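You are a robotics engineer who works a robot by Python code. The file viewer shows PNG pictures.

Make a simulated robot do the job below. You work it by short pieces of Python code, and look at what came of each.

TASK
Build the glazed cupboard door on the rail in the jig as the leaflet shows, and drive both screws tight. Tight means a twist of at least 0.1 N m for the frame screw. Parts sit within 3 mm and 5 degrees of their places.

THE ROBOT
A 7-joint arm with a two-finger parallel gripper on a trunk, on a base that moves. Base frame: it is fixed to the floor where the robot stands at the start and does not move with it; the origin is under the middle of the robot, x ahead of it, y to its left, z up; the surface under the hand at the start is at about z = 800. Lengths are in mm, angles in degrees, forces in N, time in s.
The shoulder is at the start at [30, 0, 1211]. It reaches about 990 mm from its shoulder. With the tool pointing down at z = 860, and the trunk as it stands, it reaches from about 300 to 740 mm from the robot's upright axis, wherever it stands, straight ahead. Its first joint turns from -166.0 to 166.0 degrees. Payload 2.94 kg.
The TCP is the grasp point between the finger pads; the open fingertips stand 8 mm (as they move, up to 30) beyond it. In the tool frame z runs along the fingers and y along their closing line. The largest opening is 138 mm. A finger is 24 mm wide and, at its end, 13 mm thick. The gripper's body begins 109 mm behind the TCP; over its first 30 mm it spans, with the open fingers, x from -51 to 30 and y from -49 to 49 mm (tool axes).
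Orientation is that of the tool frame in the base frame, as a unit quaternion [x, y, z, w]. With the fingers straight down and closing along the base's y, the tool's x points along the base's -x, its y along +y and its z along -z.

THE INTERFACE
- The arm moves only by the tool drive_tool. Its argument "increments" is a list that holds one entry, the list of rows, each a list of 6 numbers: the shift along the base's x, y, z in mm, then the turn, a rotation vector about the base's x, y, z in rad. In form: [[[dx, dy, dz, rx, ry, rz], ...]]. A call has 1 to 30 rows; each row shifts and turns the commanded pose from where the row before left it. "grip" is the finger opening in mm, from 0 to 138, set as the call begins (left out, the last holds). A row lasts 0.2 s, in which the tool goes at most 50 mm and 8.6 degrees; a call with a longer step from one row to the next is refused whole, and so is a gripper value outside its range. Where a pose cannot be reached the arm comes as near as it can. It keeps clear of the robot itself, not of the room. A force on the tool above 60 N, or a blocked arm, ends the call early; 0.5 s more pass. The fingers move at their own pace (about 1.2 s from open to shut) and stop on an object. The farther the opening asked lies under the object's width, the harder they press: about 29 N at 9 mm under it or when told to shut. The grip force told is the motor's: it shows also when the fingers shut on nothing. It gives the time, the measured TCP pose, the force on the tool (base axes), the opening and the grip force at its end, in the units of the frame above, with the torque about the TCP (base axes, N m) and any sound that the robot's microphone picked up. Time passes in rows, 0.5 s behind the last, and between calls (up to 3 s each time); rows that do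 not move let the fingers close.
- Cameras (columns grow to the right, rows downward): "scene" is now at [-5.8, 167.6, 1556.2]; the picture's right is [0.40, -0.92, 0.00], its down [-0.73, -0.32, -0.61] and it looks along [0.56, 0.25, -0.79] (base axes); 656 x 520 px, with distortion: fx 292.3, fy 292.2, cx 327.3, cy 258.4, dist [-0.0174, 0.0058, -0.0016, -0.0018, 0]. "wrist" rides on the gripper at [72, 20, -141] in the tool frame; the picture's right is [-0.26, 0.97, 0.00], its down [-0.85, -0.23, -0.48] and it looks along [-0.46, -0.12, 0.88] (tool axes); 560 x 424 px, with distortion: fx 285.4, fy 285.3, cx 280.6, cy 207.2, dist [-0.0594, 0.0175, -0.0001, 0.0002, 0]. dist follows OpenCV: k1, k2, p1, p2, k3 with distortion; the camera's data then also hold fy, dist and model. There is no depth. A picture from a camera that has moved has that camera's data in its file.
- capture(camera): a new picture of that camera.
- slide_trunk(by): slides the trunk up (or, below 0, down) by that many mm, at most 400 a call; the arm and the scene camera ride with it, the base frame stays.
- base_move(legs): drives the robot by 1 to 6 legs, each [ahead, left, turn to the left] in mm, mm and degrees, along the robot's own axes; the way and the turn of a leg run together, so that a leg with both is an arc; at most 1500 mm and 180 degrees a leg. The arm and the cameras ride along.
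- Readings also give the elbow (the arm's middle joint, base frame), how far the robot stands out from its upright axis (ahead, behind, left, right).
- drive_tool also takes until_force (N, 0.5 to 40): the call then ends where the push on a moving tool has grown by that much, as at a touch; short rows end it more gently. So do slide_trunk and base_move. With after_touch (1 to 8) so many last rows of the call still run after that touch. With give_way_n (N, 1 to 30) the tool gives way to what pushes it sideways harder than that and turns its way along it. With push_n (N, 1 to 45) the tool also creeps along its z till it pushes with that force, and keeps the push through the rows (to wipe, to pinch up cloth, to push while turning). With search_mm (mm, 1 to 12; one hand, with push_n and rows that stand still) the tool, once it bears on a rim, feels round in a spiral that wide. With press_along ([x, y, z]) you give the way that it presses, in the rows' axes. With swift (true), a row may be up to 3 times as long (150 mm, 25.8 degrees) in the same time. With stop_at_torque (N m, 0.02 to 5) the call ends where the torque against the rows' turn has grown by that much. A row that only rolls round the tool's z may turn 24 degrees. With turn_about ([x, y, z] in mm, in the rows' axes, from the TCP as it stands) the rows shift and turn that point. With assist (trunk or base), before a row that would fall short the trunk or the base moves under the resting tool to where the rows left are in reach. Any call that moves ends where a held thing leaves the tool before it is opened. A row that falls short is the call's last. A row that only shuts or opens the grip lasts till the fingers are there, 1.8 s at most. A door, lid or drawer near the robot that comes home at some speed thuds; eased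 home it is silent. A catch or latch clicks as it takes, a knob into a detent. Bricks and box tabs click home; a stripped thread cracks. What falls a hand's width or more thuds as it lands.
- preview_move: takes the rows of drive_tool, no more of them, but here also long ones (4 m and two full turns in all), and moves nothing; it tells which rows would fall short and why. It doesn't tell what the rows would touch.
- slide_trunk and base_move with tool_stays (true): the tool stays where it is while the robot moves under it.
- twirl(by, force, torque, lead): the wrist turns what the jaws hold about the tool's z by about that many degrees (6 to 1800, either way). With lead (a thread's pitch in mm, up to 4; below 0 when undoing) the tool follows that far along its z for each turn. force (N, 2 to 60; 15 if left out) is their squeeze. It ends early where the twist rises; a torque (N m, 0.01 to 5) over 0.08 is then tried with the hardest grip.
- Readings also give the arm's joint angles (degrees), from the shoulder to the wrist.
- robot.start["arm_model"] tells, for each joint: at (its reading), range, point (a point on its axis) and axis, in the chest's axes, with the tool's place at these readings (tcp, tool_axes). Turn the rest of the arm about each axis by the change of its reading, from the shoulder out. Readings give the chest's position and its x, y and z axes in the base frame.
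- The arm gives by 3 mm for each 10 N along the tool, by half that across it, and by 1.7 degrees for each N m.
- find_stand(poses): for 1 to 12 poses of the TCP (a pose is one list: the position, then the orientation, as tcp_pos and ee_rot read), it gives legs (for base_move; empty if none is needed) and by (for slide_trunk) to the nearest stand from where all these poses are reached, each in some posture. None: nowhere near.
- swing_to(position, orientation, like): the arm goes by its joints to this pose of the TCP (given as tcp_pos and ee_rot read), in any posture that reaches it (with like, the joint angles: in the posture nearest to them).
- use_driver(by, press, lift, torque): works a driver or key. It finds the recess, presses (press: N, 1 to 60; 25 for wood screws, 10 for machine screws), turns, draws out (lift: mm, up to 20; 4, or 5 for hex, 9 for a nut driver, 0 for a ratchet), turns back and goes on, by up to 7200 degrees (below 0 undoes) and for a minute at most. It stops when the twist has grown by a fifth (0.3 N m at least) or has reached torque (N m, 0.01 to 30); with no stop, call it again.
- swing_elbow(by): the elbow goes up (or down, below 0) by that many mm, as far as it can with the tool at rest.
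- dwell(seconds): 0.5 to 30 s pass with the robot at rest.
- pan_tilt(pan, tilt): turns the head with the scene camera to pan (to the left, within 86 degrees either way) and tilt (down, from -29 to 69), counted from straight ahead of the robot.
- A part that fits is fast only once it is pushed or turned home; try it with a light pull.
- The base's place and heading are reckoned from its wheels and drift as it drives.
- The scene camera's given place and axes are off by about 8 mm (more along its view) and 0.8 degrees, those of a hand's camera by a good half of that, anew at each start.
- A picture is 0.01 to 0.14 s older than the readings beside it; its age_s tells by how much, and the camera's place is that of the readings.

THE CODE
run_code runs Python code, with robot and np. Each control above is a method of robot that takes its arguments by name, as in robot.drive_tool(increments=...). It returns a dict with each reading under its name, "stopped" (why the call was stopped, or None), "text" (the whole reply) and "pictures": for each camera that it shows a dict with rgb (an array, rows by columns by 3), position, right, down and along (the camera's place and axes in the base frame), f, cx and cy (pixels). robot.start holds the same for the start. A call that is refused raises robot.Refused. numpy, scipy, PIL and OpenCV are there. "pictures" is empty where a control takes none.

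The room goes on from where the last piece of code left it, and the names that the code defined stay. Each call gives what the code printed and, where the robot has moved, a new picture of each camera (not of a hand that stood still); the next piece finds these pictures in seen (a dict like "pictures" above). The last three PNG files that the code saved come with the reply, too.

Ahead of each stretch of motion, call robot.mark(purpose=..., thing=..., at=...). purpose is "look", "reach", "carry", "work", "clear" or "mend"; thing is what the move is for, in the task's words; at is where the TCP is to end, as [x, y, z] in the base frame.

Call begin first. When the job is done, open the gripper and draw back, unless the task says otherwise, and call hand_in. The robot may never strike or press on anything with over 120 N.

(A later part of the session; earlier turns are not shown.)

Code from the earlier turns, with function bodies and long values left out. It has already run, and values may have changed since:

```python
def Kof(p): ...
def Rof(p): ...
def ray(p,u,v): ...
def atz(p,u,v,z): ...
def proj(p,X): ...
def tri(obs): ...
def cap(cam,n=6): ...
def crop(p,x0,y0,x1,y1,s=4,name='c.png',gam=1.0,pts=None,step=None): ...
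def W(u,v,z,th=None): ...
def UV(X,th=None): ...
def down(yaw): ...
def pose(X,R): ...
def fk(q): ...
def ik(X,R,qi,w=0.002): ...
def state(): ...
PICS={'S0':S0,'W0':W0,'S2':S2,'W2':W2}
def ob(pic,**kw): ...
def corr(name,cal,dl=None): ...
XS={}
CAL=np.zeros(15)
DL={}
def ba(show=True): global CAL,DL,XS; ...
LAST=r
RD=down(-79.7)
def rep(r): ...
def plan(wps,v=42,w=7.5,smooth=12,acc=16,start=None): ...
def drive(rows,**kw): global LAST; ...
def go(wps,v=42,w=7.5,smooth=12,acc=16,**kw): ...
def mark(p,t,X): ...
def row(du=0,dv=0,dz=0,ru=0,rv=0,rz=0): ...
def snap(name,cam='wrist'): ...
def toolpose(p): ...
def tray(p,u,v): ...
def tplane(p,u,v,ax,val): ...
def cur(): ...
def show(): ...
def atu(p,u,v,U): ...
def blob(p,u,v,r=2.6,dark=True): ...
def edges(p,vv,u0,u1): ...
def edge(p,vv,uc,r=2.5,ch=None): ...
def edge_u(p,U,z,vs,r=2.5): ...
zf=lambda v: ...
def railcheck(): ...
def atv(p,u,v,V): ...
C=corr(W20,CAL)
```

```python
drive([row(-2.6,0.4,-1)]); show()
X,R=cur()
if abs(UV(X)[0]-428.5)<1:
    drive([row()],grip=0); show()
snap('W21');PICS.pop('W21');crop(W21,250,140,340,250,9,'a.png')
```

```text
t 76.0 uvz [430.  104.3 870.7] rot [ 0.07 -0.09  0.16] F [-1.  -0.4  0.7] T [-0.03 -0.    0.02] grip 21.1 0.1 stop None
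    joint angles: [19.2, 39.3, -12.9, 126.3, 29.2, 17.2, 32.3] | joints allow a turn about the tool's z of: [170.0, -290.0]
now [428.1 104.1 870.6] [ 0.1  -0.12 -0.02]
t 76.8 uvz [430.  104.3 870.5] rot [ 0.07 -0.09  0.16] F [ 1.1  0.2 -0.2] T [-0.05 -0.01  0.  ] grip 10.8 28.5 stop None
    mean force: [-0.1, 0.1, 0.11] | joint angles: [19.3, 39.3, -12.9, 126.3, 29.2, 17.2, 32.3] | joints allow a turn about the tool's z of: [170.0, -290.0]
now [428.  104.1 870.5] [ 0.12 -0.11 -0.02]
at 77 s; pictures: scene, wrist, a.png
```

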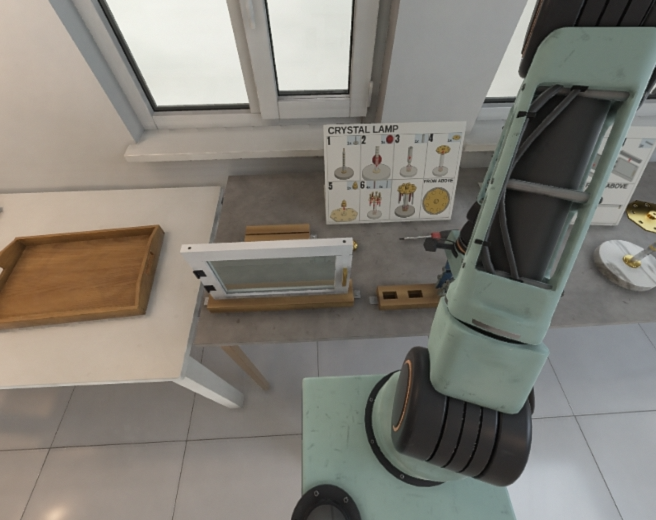

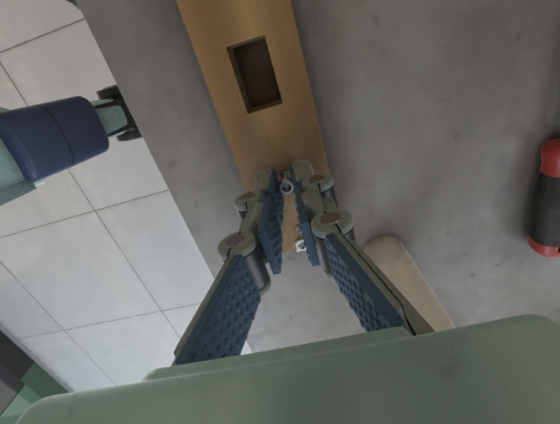

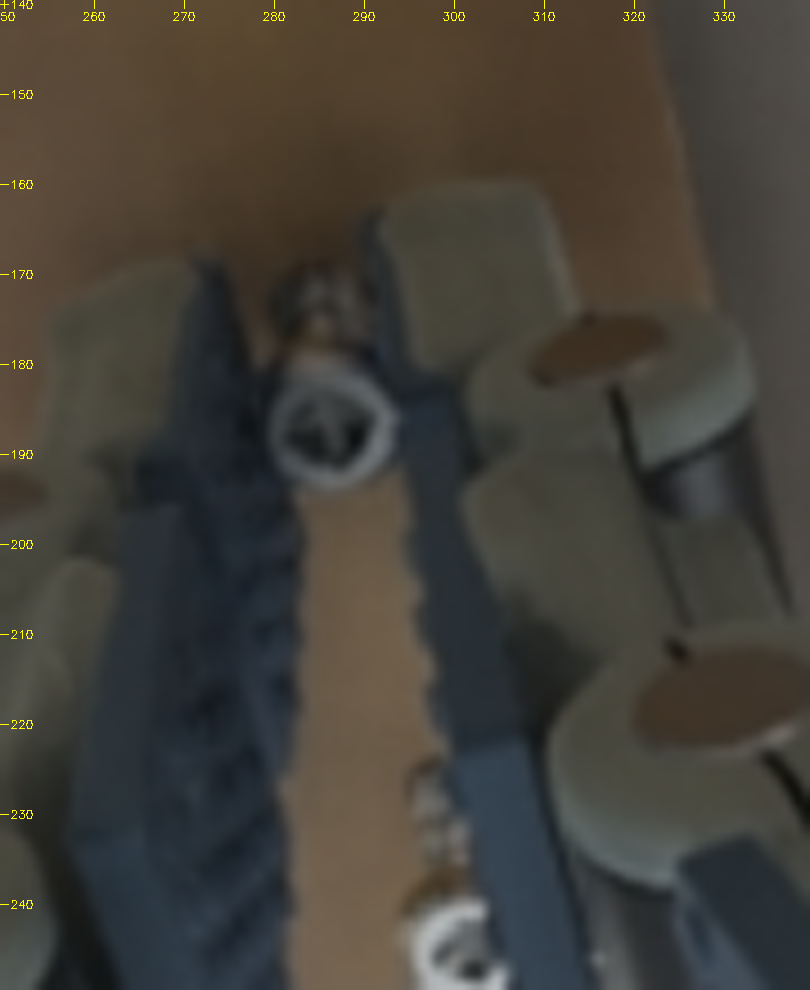

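```python
mark('carry','frame screw',W(448,698,1085))
X,R=cur();a=UV(X)
rows=[row(dz=5),row(dz=9),row(dz=11),row(dz=13)]
rows+=plan([(W(a[0],a[1],960),RD),(W(440,250,1150),RD),(W(448,600,1160),RD),(W(448,695,1142),RD)],v=45,acc=20,smooth=16,start=(X+[0,0,38],R))
drive(rows); show()
snap('W22');snap('S22','scene');crop(W22,250,110,330,210,10,'a.png',gam=.8);crop(S22,150,190,230,270,12,'b.png')
```

```text
t 82.8 uvz [ 449.   698.3 1141.9] rot [0.09 0.07 0.09] F [0.3 0.3 0.5] T [-0.02  0.01 -0.01] grip 10.8 28.8 stop None
    joint angles: [-95.7, 56.2, -84.7, 86.2, 55.9, 87.8, 101.5] | joints allow a turn about the tool's z of: [80.0, -310.0]
now [ 449.4  697.7 1142.4] [-0.09  0.06  0.08]
at 83 s; pictures: scene, wrist, a.png, b.png
```

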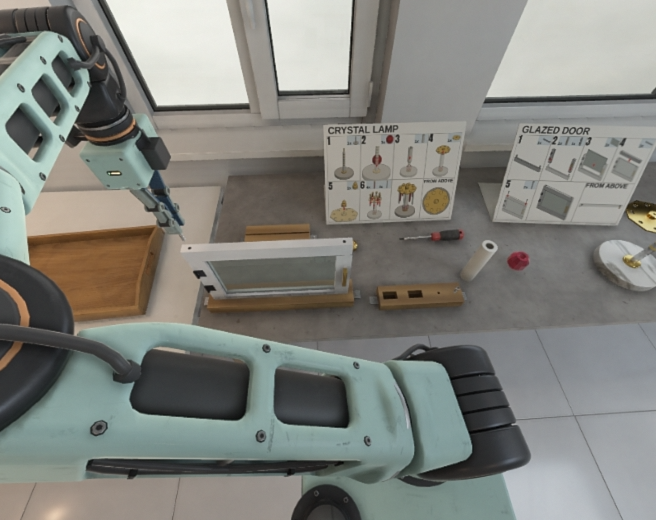

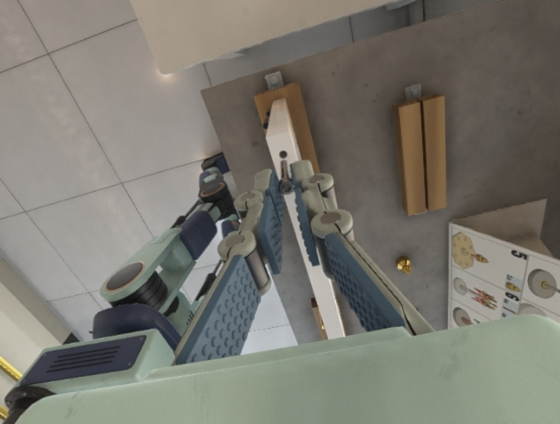

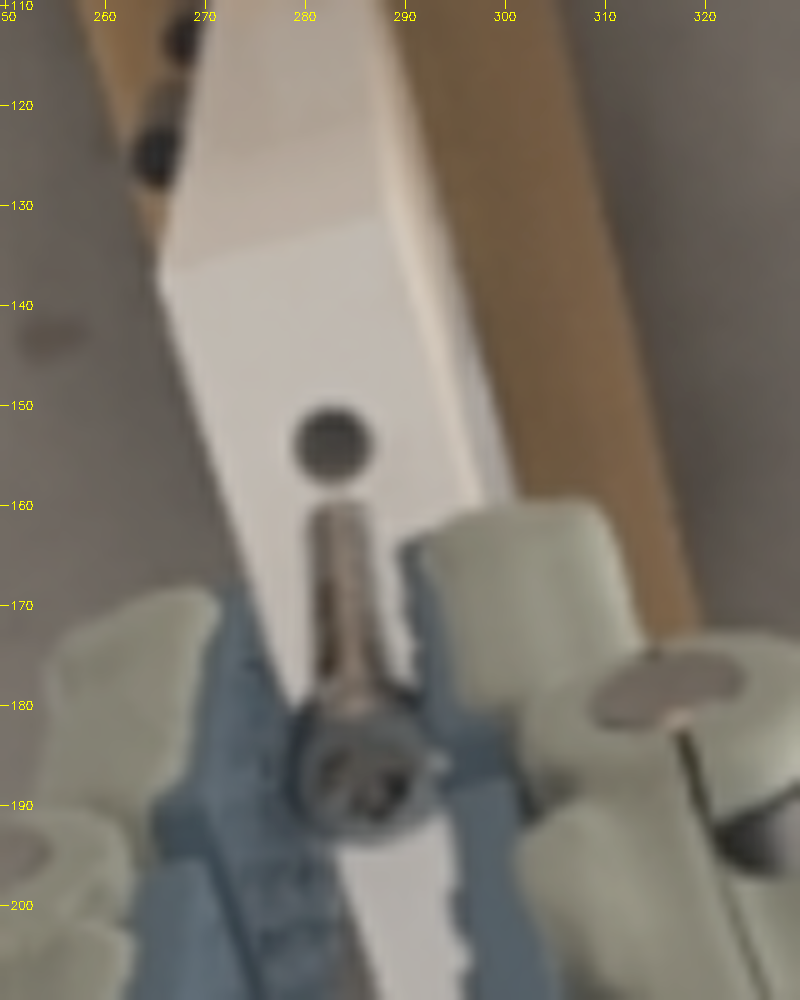

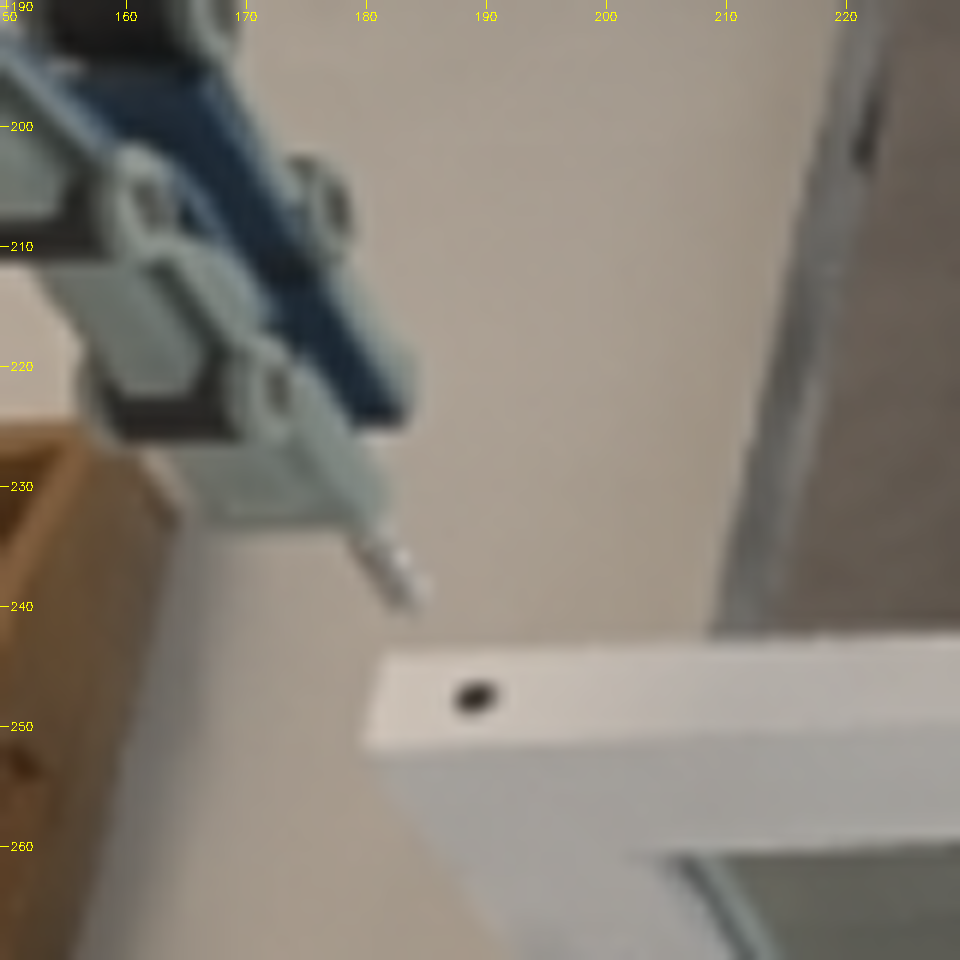

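```python
for k in ('W22','S22'): PICS.pop(k,None)
Cw,Cs=corr(W22,CAL),corr(S22,CAL)
h=blob(W22,282.8,153.9,5);hs=blob(S22,189.1,247.5)
H,e=tri([(Cw,*h),(Cs,*hs)]);print('hole',UV(H),e,UV(atz(Cw,*h,1048.5)))
T,e=tri([(Cw,283.5,162.3),(Cs,183.7,239.6)]);print('tip',UV(T),e)
X,R=toolpose(W22);print('head',tplane(W22,286.2,187.5,2,20.3),[tplane(W22,283.5,162.3,2,z) for z in (66,68,70,72)], tplane(W21,286.4,187.4,2,20.3))
print(LAST['elbow'])
```

```text
hole [ 447.33  697.66 1049.51] [array([-0.2, -0.1]), array([ 0.1, -0.1])] [ 447.38  697.21 1048.5 ]
tip [ 448.45  698.92 1075.62] [array([0.2, 0.1]), array([-0.1,  0.1])]
head [ 0.72  0.2  20.3 ] [array([ 1.73, -0.94, 66.  ]), array([ 1.06, -1.11, 68.  ]), array([ 0.39, -1.28, 70.  ]), array([-0.28, -1.45, 72.  ])] [ 0.75  0.34 20.3 ]
[2.4, 608.1, 1408.2]
at 83 s; pictures: none, as the robot has not moved
```

```python
drive([row(-.5,-.6,-10),row(-.3,-.4,-8),row(0,0,-4)]); show()
snap('W23');snap('S23','scene');crop(W23,250,120,330,210,10,'a.png',gam=.8);crop(S23,160,215,210,265,16,'b.png',step=5)
for k in ('W23','S23'): PICS.pop(k,None)
```

```text
t 83.8 uvz [ 448.2  693.7 1119.3] rot [0.09 0.07 0.09] F [ 0.7  0.2 -0.2] T [-0.02 -0.03  0.02] grip 10.8 29.1 stop None
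    joint angles: [-96.3, 57.7, -84.2, 88.9, 57.5, 85.7, 100.0] | joints allow a turn about the tool's z of: [80.0, -310.0]
now [ 448.4  695.1 1119.7] [0.05 0.05 0.01]
at 84 s; pictures: scene, wrist, a.png, b.png
```

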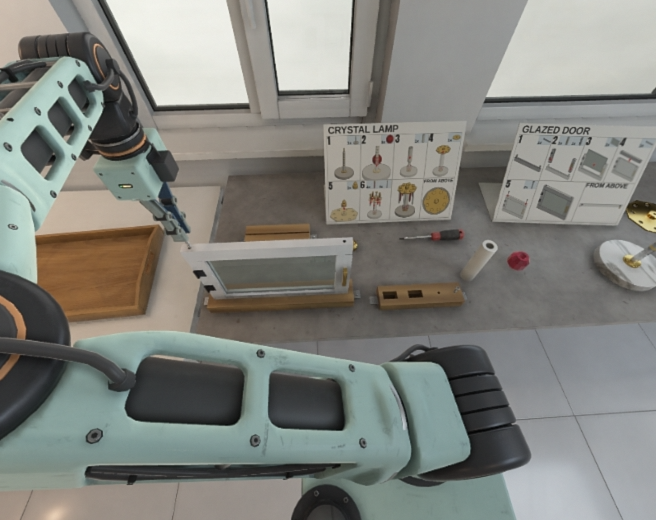

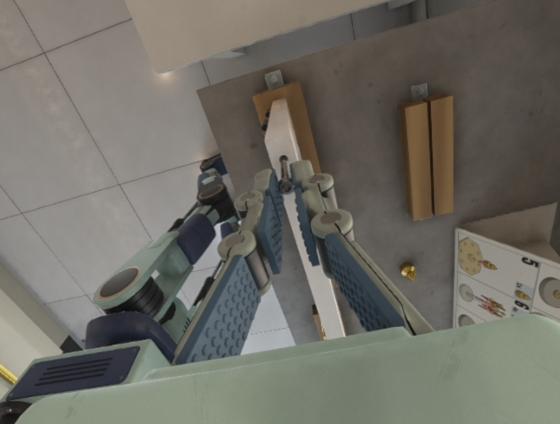

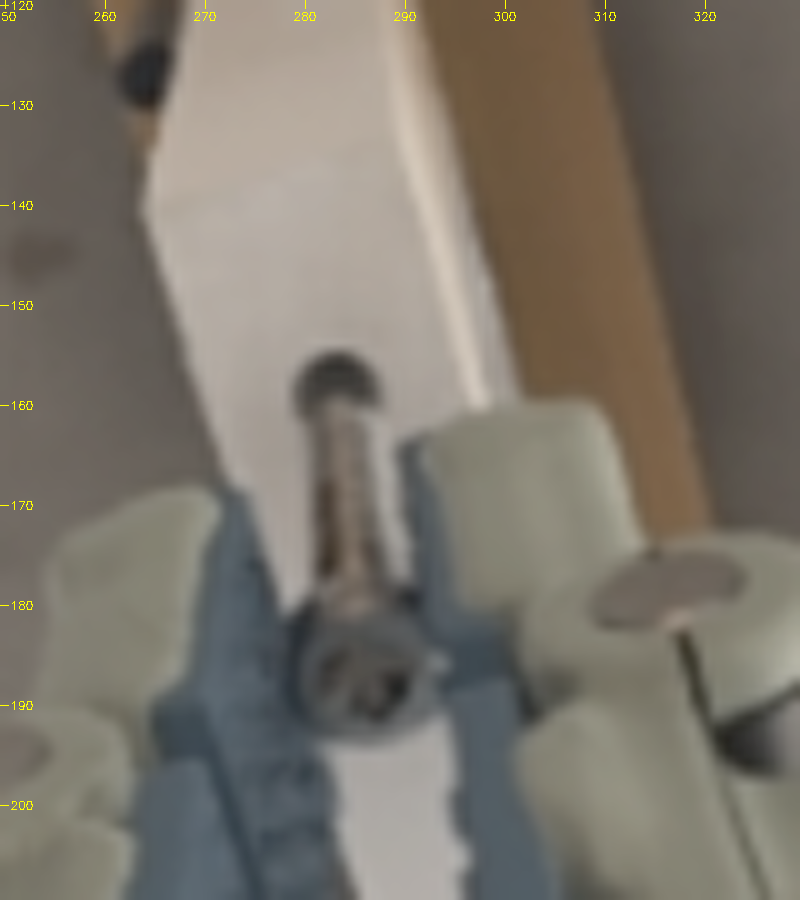

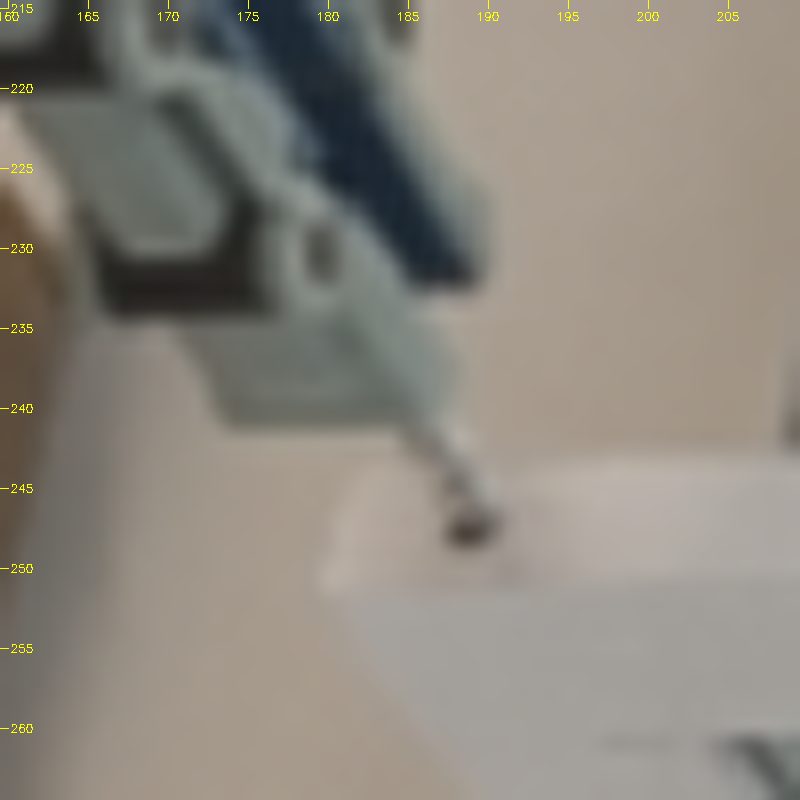

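```python
Cw=corr(W23,CAL);X,R=toolpose(W23)
print(UV(atz(Cw,283.1,158.7,1049.5)),UV(X+R.apply(tplane(W23,283.5,162.3,2,66.8))))
drive([row(0,1.2,0),row(dz=-1.5),row(dz=-2),row(dz=-2),row(dz=-3),row(dz=-3)],until_force=2); show()
snap('W24');snap('S24','scene');crop(W24,250,120,330,210,10,'a.png',gam=.8);crop(S24,160,215,210,265,16,'b.png',step=5)
for k in ('W24','S24'): PICS.pop(k,None)
```

```text
[ 447.52  698.36 1049.5 ] [ 447.34  696.61 1052.95]
t 85.3 uvz [ 447.7  694.3 1107.1] rot [ 0.16 -0.01  0.09] F [-0.1 -0.6 -0.1] T [-0.01  0.02 -0.02] grip 10.8 28.5 stop None
    joint angles: [-96.2, 58.3, -83.2, 89.7, 58.1, 84.4, 99.7] | joints allow a turn about the tool's z of: [80.0, -310.0]
now [ 448.6  696.  1106.6] [-0.01  0.03  0.14]
at 85 s; pictures: scene, wrist, a.png, b.png
```

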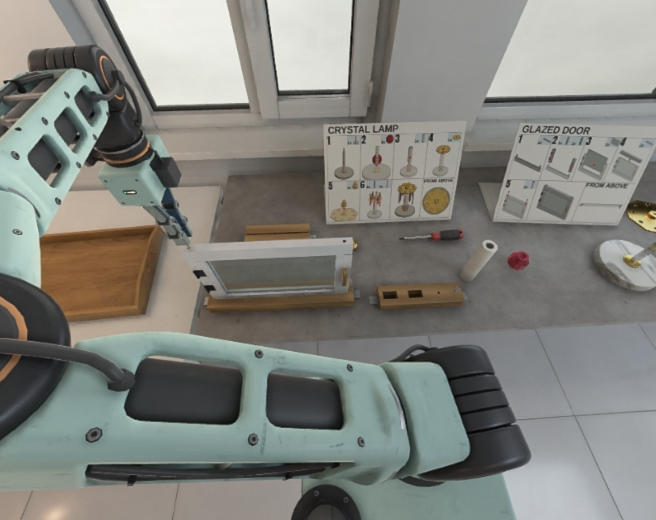

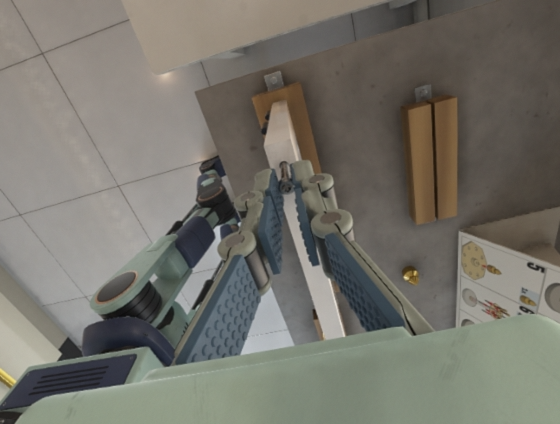

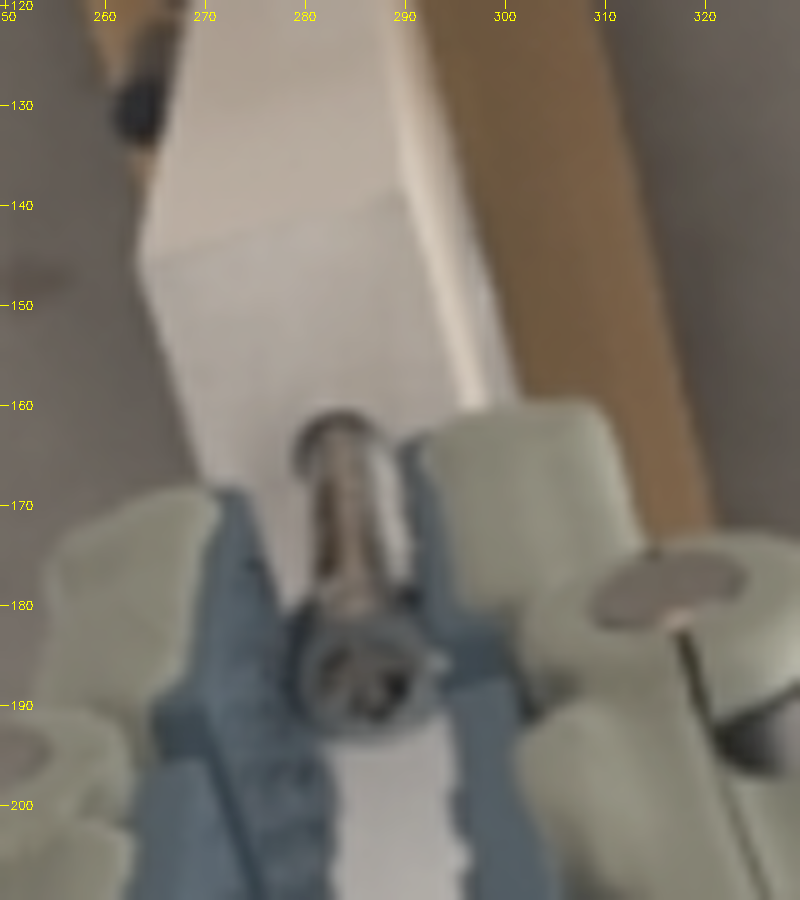

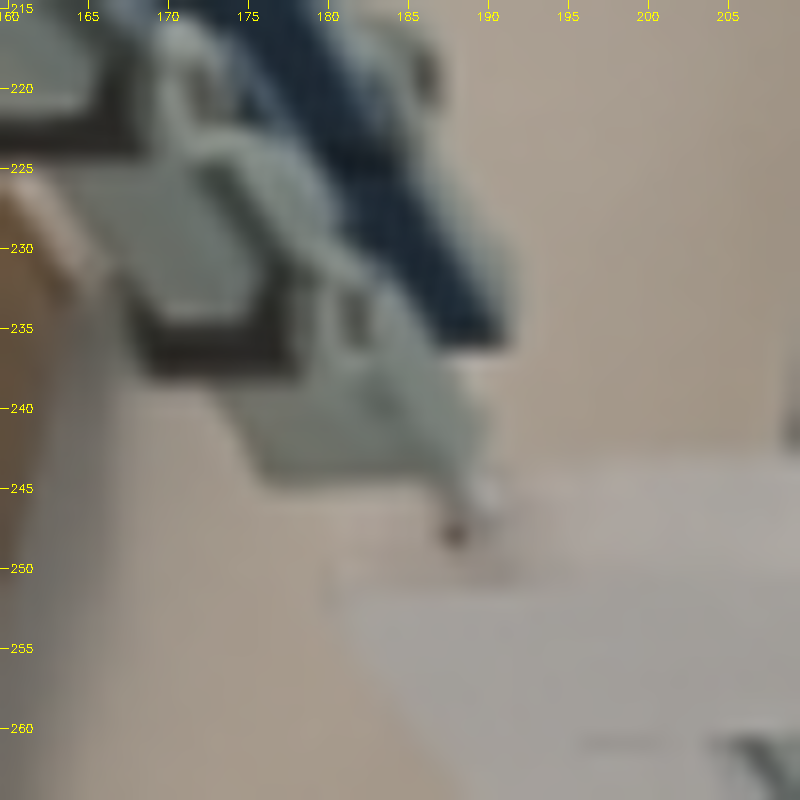

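```python
drive([row(-.4,.5,-4),row(-.3,.3,-5),row(dz=-5),row(dz=-5),row(dz=-3),row(dz=-2.5)],until_force=2.5); show()
snap('W25');crop(W25,250,120,330,210,10,'a.png',gam=.8)
if LAST['stopped'] is None:
    mark('clear','frame screw',W(448,697,1125))
    drive([row()],grip=24); show()
    snap('W26');crop(W26,250,120,330,210,10,'b.png',gam=.8)
for k in ('W25','W26'): PICS.pop(k,None)
```

```text
t 86.9 uvz [ 447.8  695.5 1082.4] rot [0.09 0.07 0.09] F [-0.5 -0.3 -0.5] T [-0.04 -0.    0.07] grip 10.8 28.8 stop None
    joint angles: [-96.1, 59.5, -81.3, 91.5, 59.5, 81.8, 98.9] | joints allow a turn about the tool's z of: [80.0, -350.0]
now [ 448.7  696.2 1082.4] [-0.02  0.06  0.09]
t 87.7 uvz [ 447.7  695.5 1082.4] rot [0.09 0.07 0.09] F [-0.   0.9 -0.2] T [-0.03  0.03  0.  ] grip 23.7 0.1 stop None
    mean force: [0.17, -0.03, 0.12] | joint angles: [-96.1, 59.5, -81.3, 91.5, 59.4, 81.8, 98.9] | joints allow a turn about the tool's z of: [80.0, -350.0]
now [ 448.6  696.1 1082.4] [-0.02  0.06  0.09]
at 88 s; pictures: scene, wrist, a.png, b.png
```

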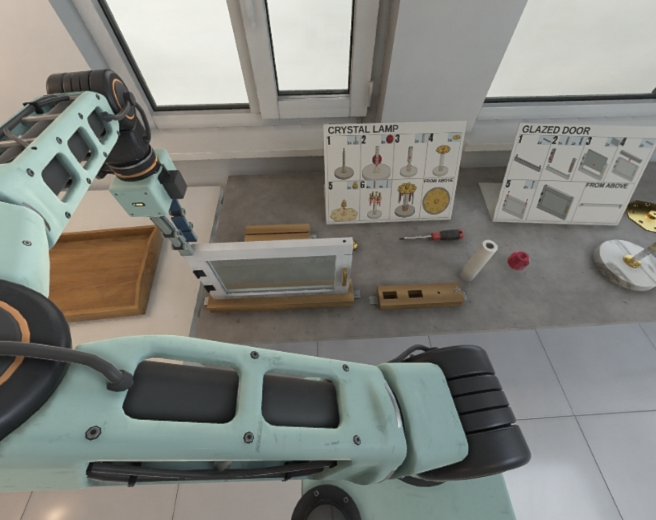

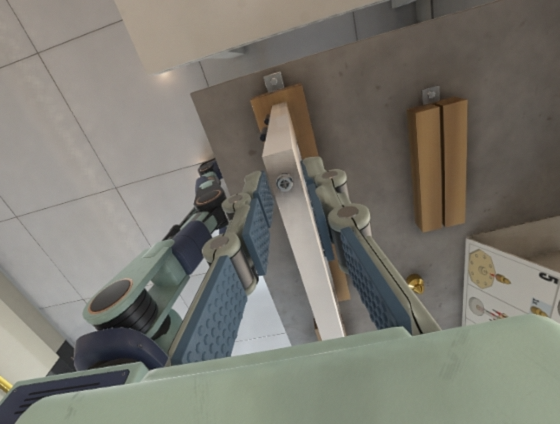

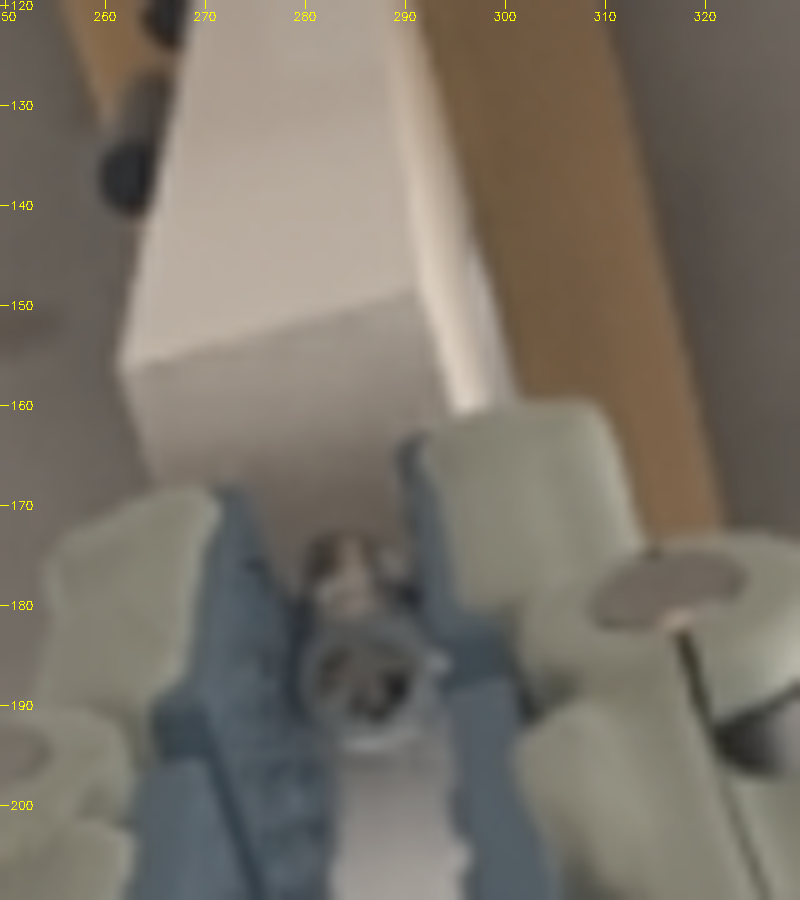

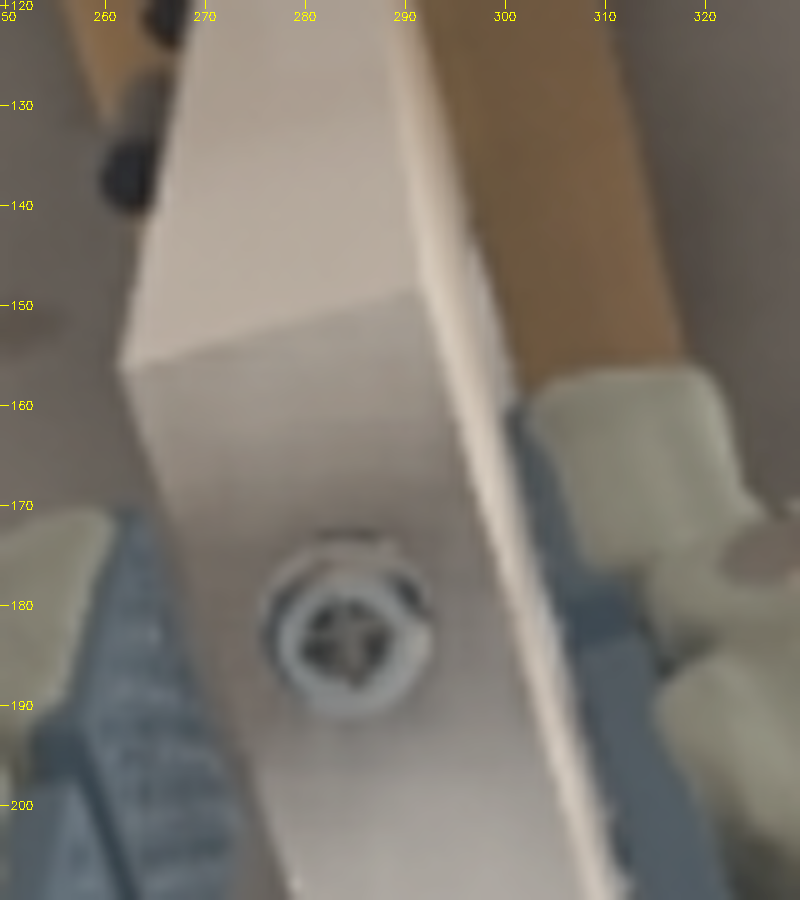

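```python
T=W(428.6,60.5,872)
mark('reach','frame screw',T)
wps=[(W(448.6,696,1125),RD),(W(440,270,1120),RD),(W(429,66,1000),RD),(W(428.6,60.5,930),RD),(T,RD)]
print(robot.preview_move(increments=[plan(wps,v=46,acc=13,smooth=12)])['text'])
go(wps,v=46,acc=13,smooth=12); show()
snap('W27');snap('S27','scene');crop(W27,250,140,340,250,9,'a.png');crop(S27,160,215,210,265,16,'b.png',step=5)
for k in ('W27','S27'): PICS.pop(k,None)
C=corr(W27,CAL);print(proj(C,XS['screw2']))
```

```text
every row is in reach
t 92.6 uvz [428.4  60.1 874.1] rot [0.09 0.07 0.09] F [ 0.2 -0.4  0. ] T [-0.03 -0.03  0.03] grip 23.7 0.1 stop None
    joint angles: [-2.0, 51.1, -44.7, 121.8, 66.1, 36.8, -1.3] | joints allow a turn about the tool's z of: [180.0, -280.0]
now [429.4  60.9 874.2] [0.1  0.06 0.13]
[[285.84 188.21]]
at 93 s; pictures: scene, wrist, a.png, b.png
```

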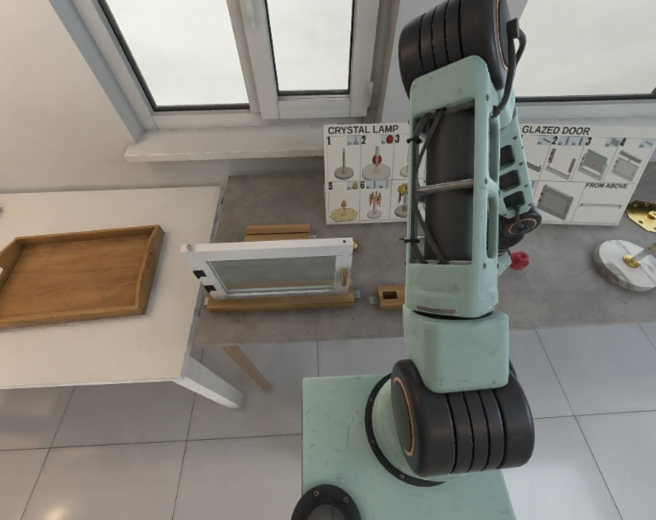

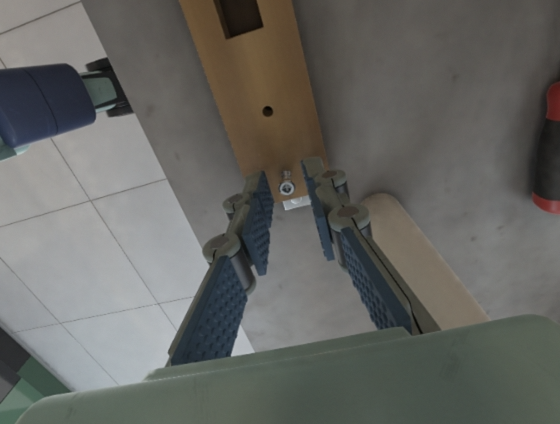

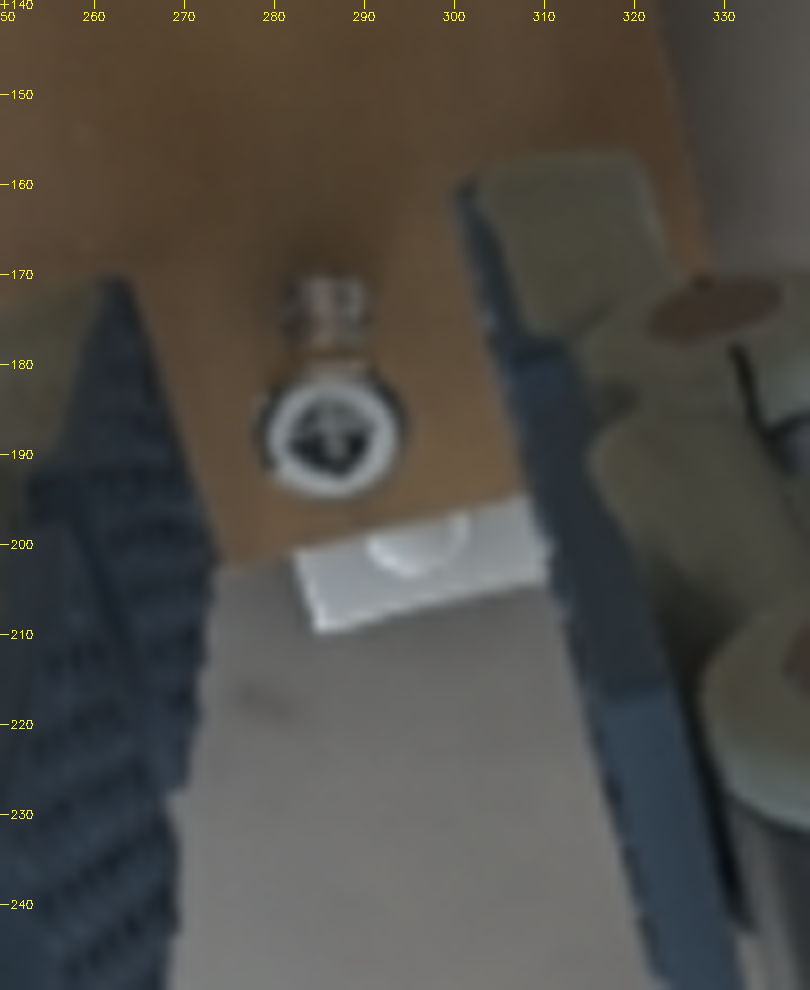

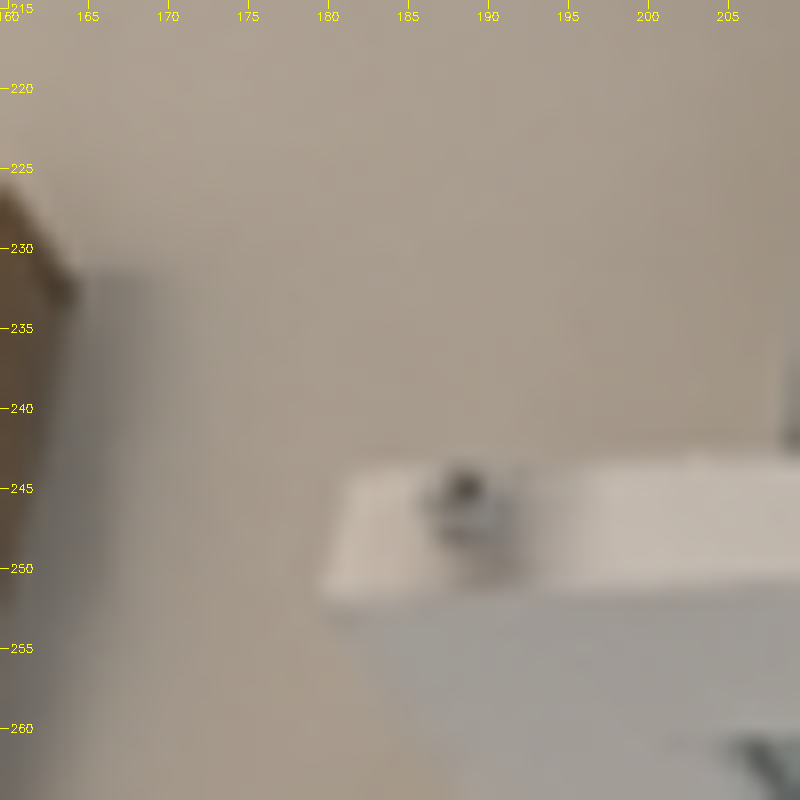

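```python
drive([row(-.2,-.3,-3),row()],grip=0); show()
mark('carry','frame screw',W(449,372,1083))
X,R=cur();a=UV(X)
assert 9<LAST['grip_width']<12.5
rows=[row(dz=5),row(dz=9),row(dz=11),row(dz=13)]
rows+=plan([(W(a[0],a[1],960),RD),(W(440,230,1155),RD),(W(449,371,1155),RD),(W(449,371,1136),RD)],v=45,acc=14,smooth=12,start=(X+[0,0,38],R))
drive(rows); show()
snap('W28');snap('S28','scene');crop(W28,250,110,330,210,10,'a.png',gam=.8);crop(S28,315,195,375,255,14,'b.png',step=5)
for k in ('W28','S28'): PICS.pop(k,None)
```

```text
t 93.1 uvz [428.6  60.  871.2] rot [0.09 0.07 0.09] F [ 0.7 -0.4  1.4] T [ 0.01 -0.   -0.03] grip 10.8 27.0 stop None
    joint angles: [-1.7, 51.3, -44.4, 121.8, 66.5, 36.6, -1.6] | joints allow a turn about the tool's z of: [180.0, -280.0]
now [429.7  61.  870.5] [-0.01  0.02  0.15]
t 97.1 uvz [ 447.2  369.5 1134. ] rot [0.18 0.15 0.09] F [ 0.9 -0.2 -0.4] T [ 0.    0.02 -0.02] grip 10.8 29.2 stop None
    joint angles: [-89.7, 40.5, -101.5, 122.9, 42.0, 72.3, 59.0] | joints allow a turn about the tool's z of: [140.0, -50.0]
now [ 446.8  370.6 1134.3] [0.08 0.13 0.1 ]
at 97 s; pictures: scene, wrist, a.png, b.png
```

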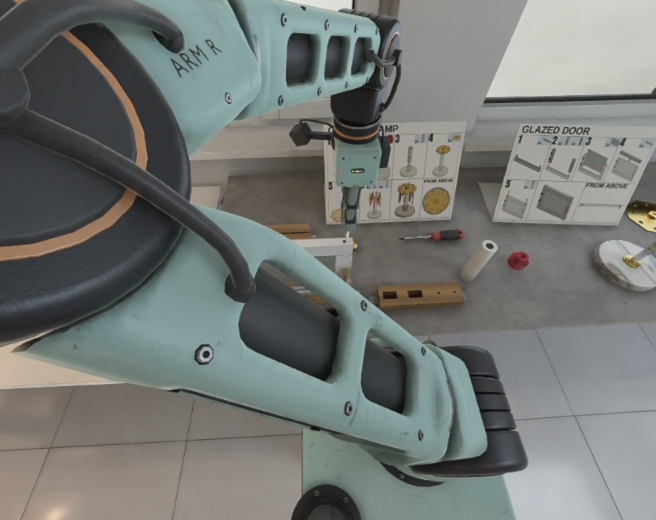

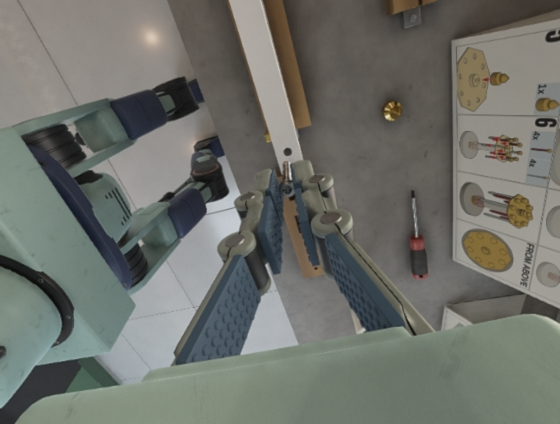

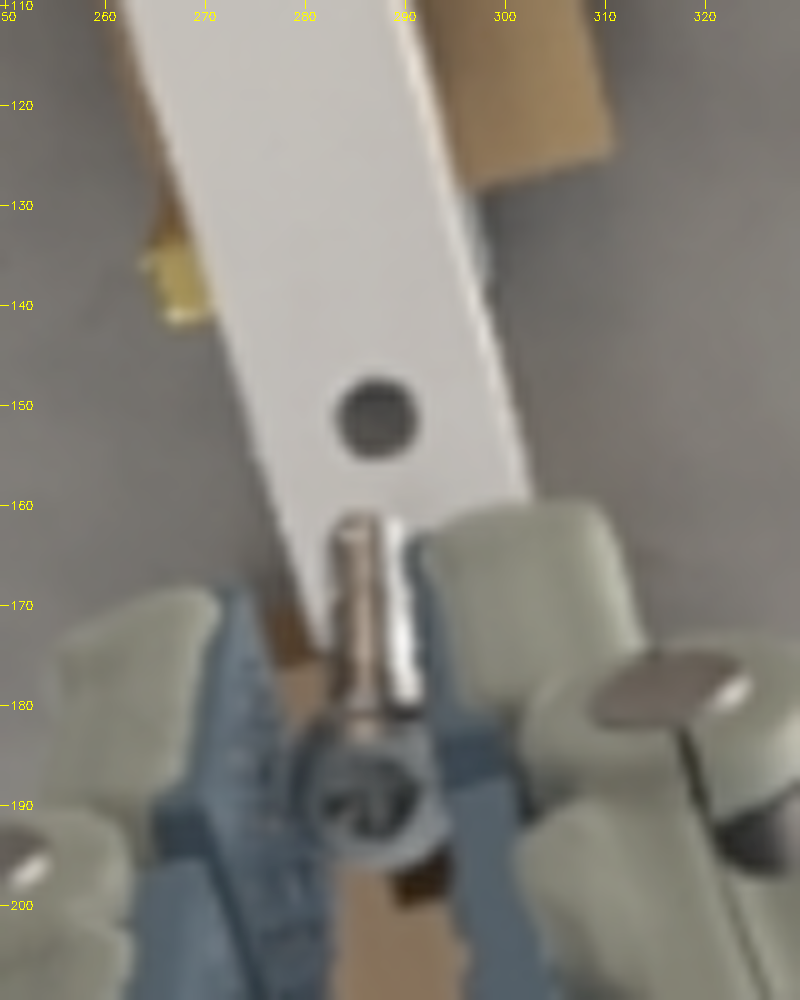

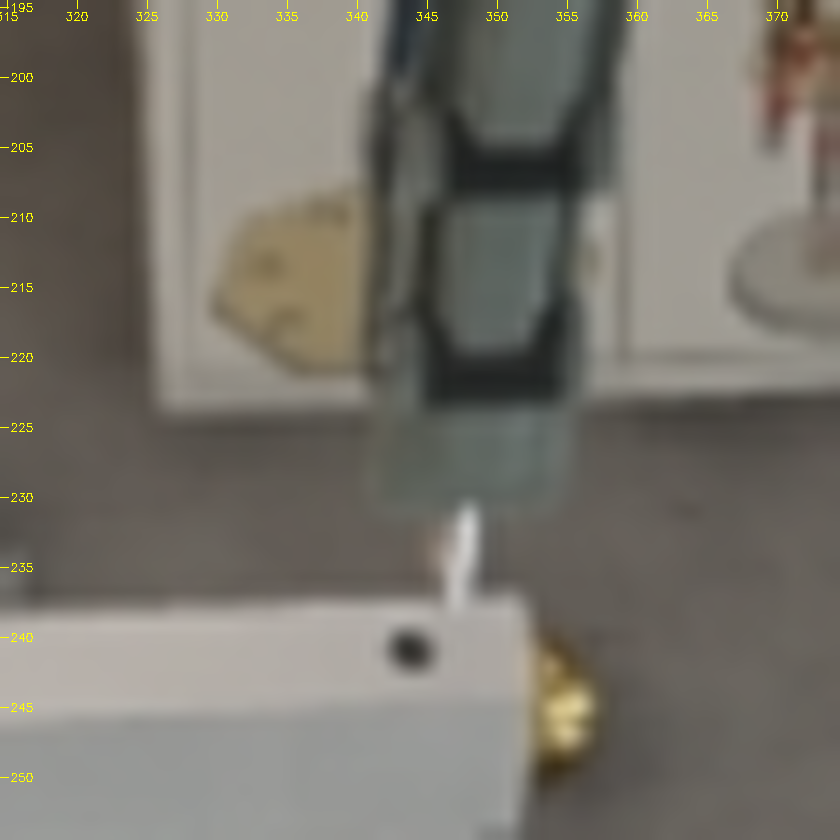

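```python
Cw,Cs=corr(W28,CAL),corr(S28,CAL)
h=blob(W28,287.2,151.3,5);hs=blob(S28,343.8,241)
H,e=tri([(Cw,*h),(Cs,*hs)]);print('hole',UV(H),e,UV(atz(Cw,*h,1049.5)))
X,R=toolpose(W28);tp=tplane(W28,286,164,2,66.8);print('head',tplane(W28,286.6,189.3,2,20.3),tp)
d=UV(atz(Cw,*h,1049.5))-UV(X+R.apply(tp));print(d,LAST['elbow'])
drive([row(d[0]*.5,d[1]*.5,-7),row(d[0]*.25,d[1]*.25,-5),row(0,0,-2.5)]); show()
snap('W29');snap('S29','scene');crop(W29,250,120,330,210,10,'a.png',gam=.8);crop(S29,315,205,375,255,14,'b.png',step=5)
for k in ('W29','S29'): PICS.pop(k,None)
```

```text
hole [ 449.56  373.52 1048.78] [array([0.3, 0.6]), array([-0.2,  0.1])] [ 449.49  374.3  1049.5 ]
head [-0.53  0.12 20.3 ] [-0.37  0.47 66.8 ]
[  2.38   4.02 -18.05] [44.9, 539.3, 1487.6]
t 98.0 uvz [ 447.7  372.4 1120.9] rot [0.01 0.16 0.09] F [-0.5 -0.1  0.4] T [-0.01  0.    0.01] grip 10.8 28.8 stop None
    joint angles: [-88.7, 40.9, -99.2, 123.7, 43.3, 70.7, 58.9] | joints allow a turn about the tool's z of: [140.0, -270.0]
now [ 448.1  372.5 1121.4] [-0.05  0.13  0.07]
at 98 s; pictures: scene, wrist, a.png, b.png
```

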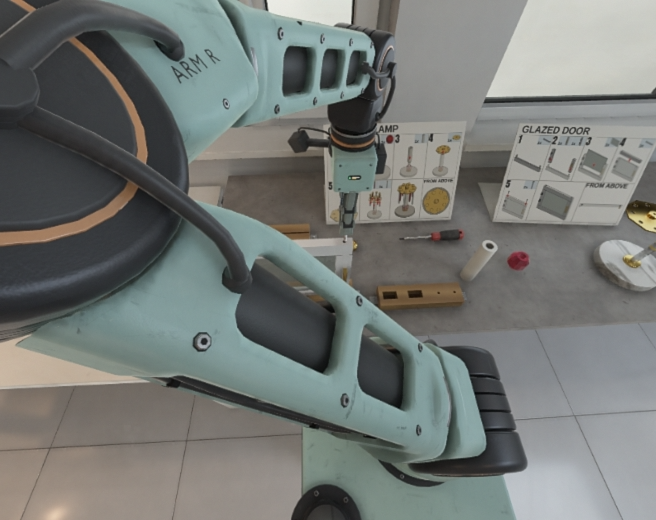

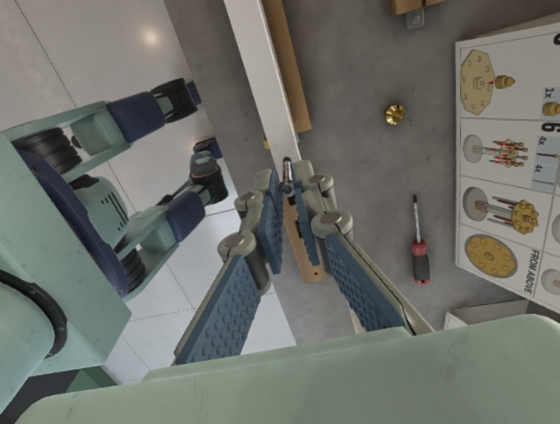

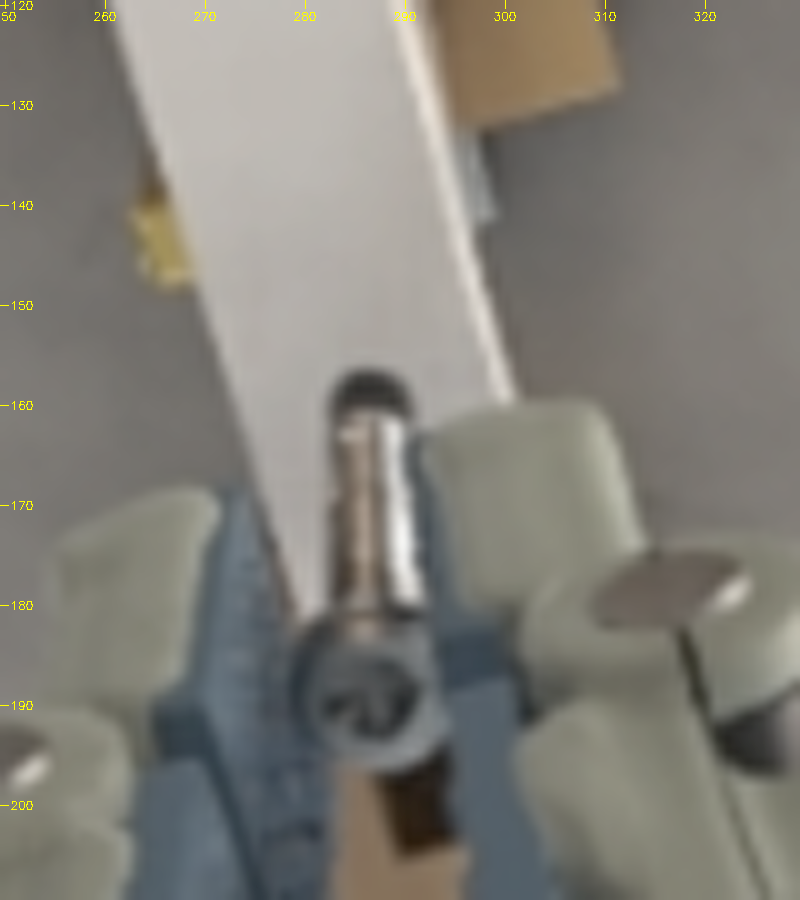

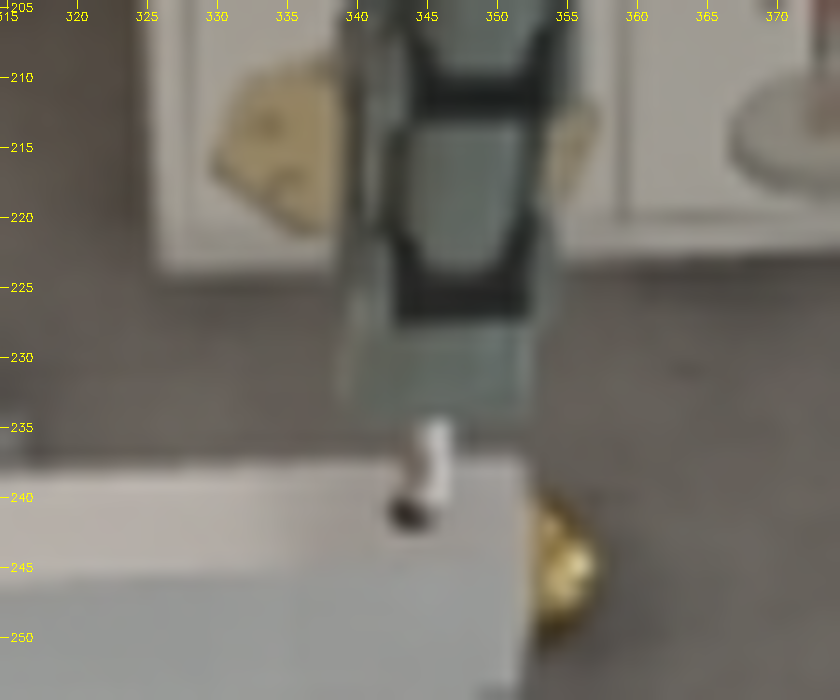

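```python
Cw=corr(W29,CAL);X,R=toolpose(W29)
d=UV(atz(Cw,286.5,160.6,1049.2))-UV(X+R.apply(tp));print(d)
drive([row(d[0],d[1],-1),row(dz=-2),row(dz=-2),row(dz=-2),row(dz=-3),row(dz=-4)]+[row(dz=-5)]*4+[row(dz=-3),row(dz=-2)],until_force=2); show()
snap('W30');crop(W30,250,120,330,210,10,'a.png',gam=.8);PICS.pop('W30');
```

```text
[ 0.67  0.74 -5.4 ]
t 100.9 uvz [ 448.6  373.7 1082.9] rot [0.09 0.07 0.09] F [ 0.9 -0.3 -0.1] T [ 0.01  0.01 -0.03] grip 10.8 29.0 stop None
    joint angles: [-85.2, 41.8, -92.7, 126.7, 47.2, 65.2, 56.8] | joints allow a turn about the tool's z of: [140.0, -270.0]
now [ 448.5  375.2 1081.9] [-0.01  0.1   0.11]
at 101 s; pictures: scene, wrist, a.png
```

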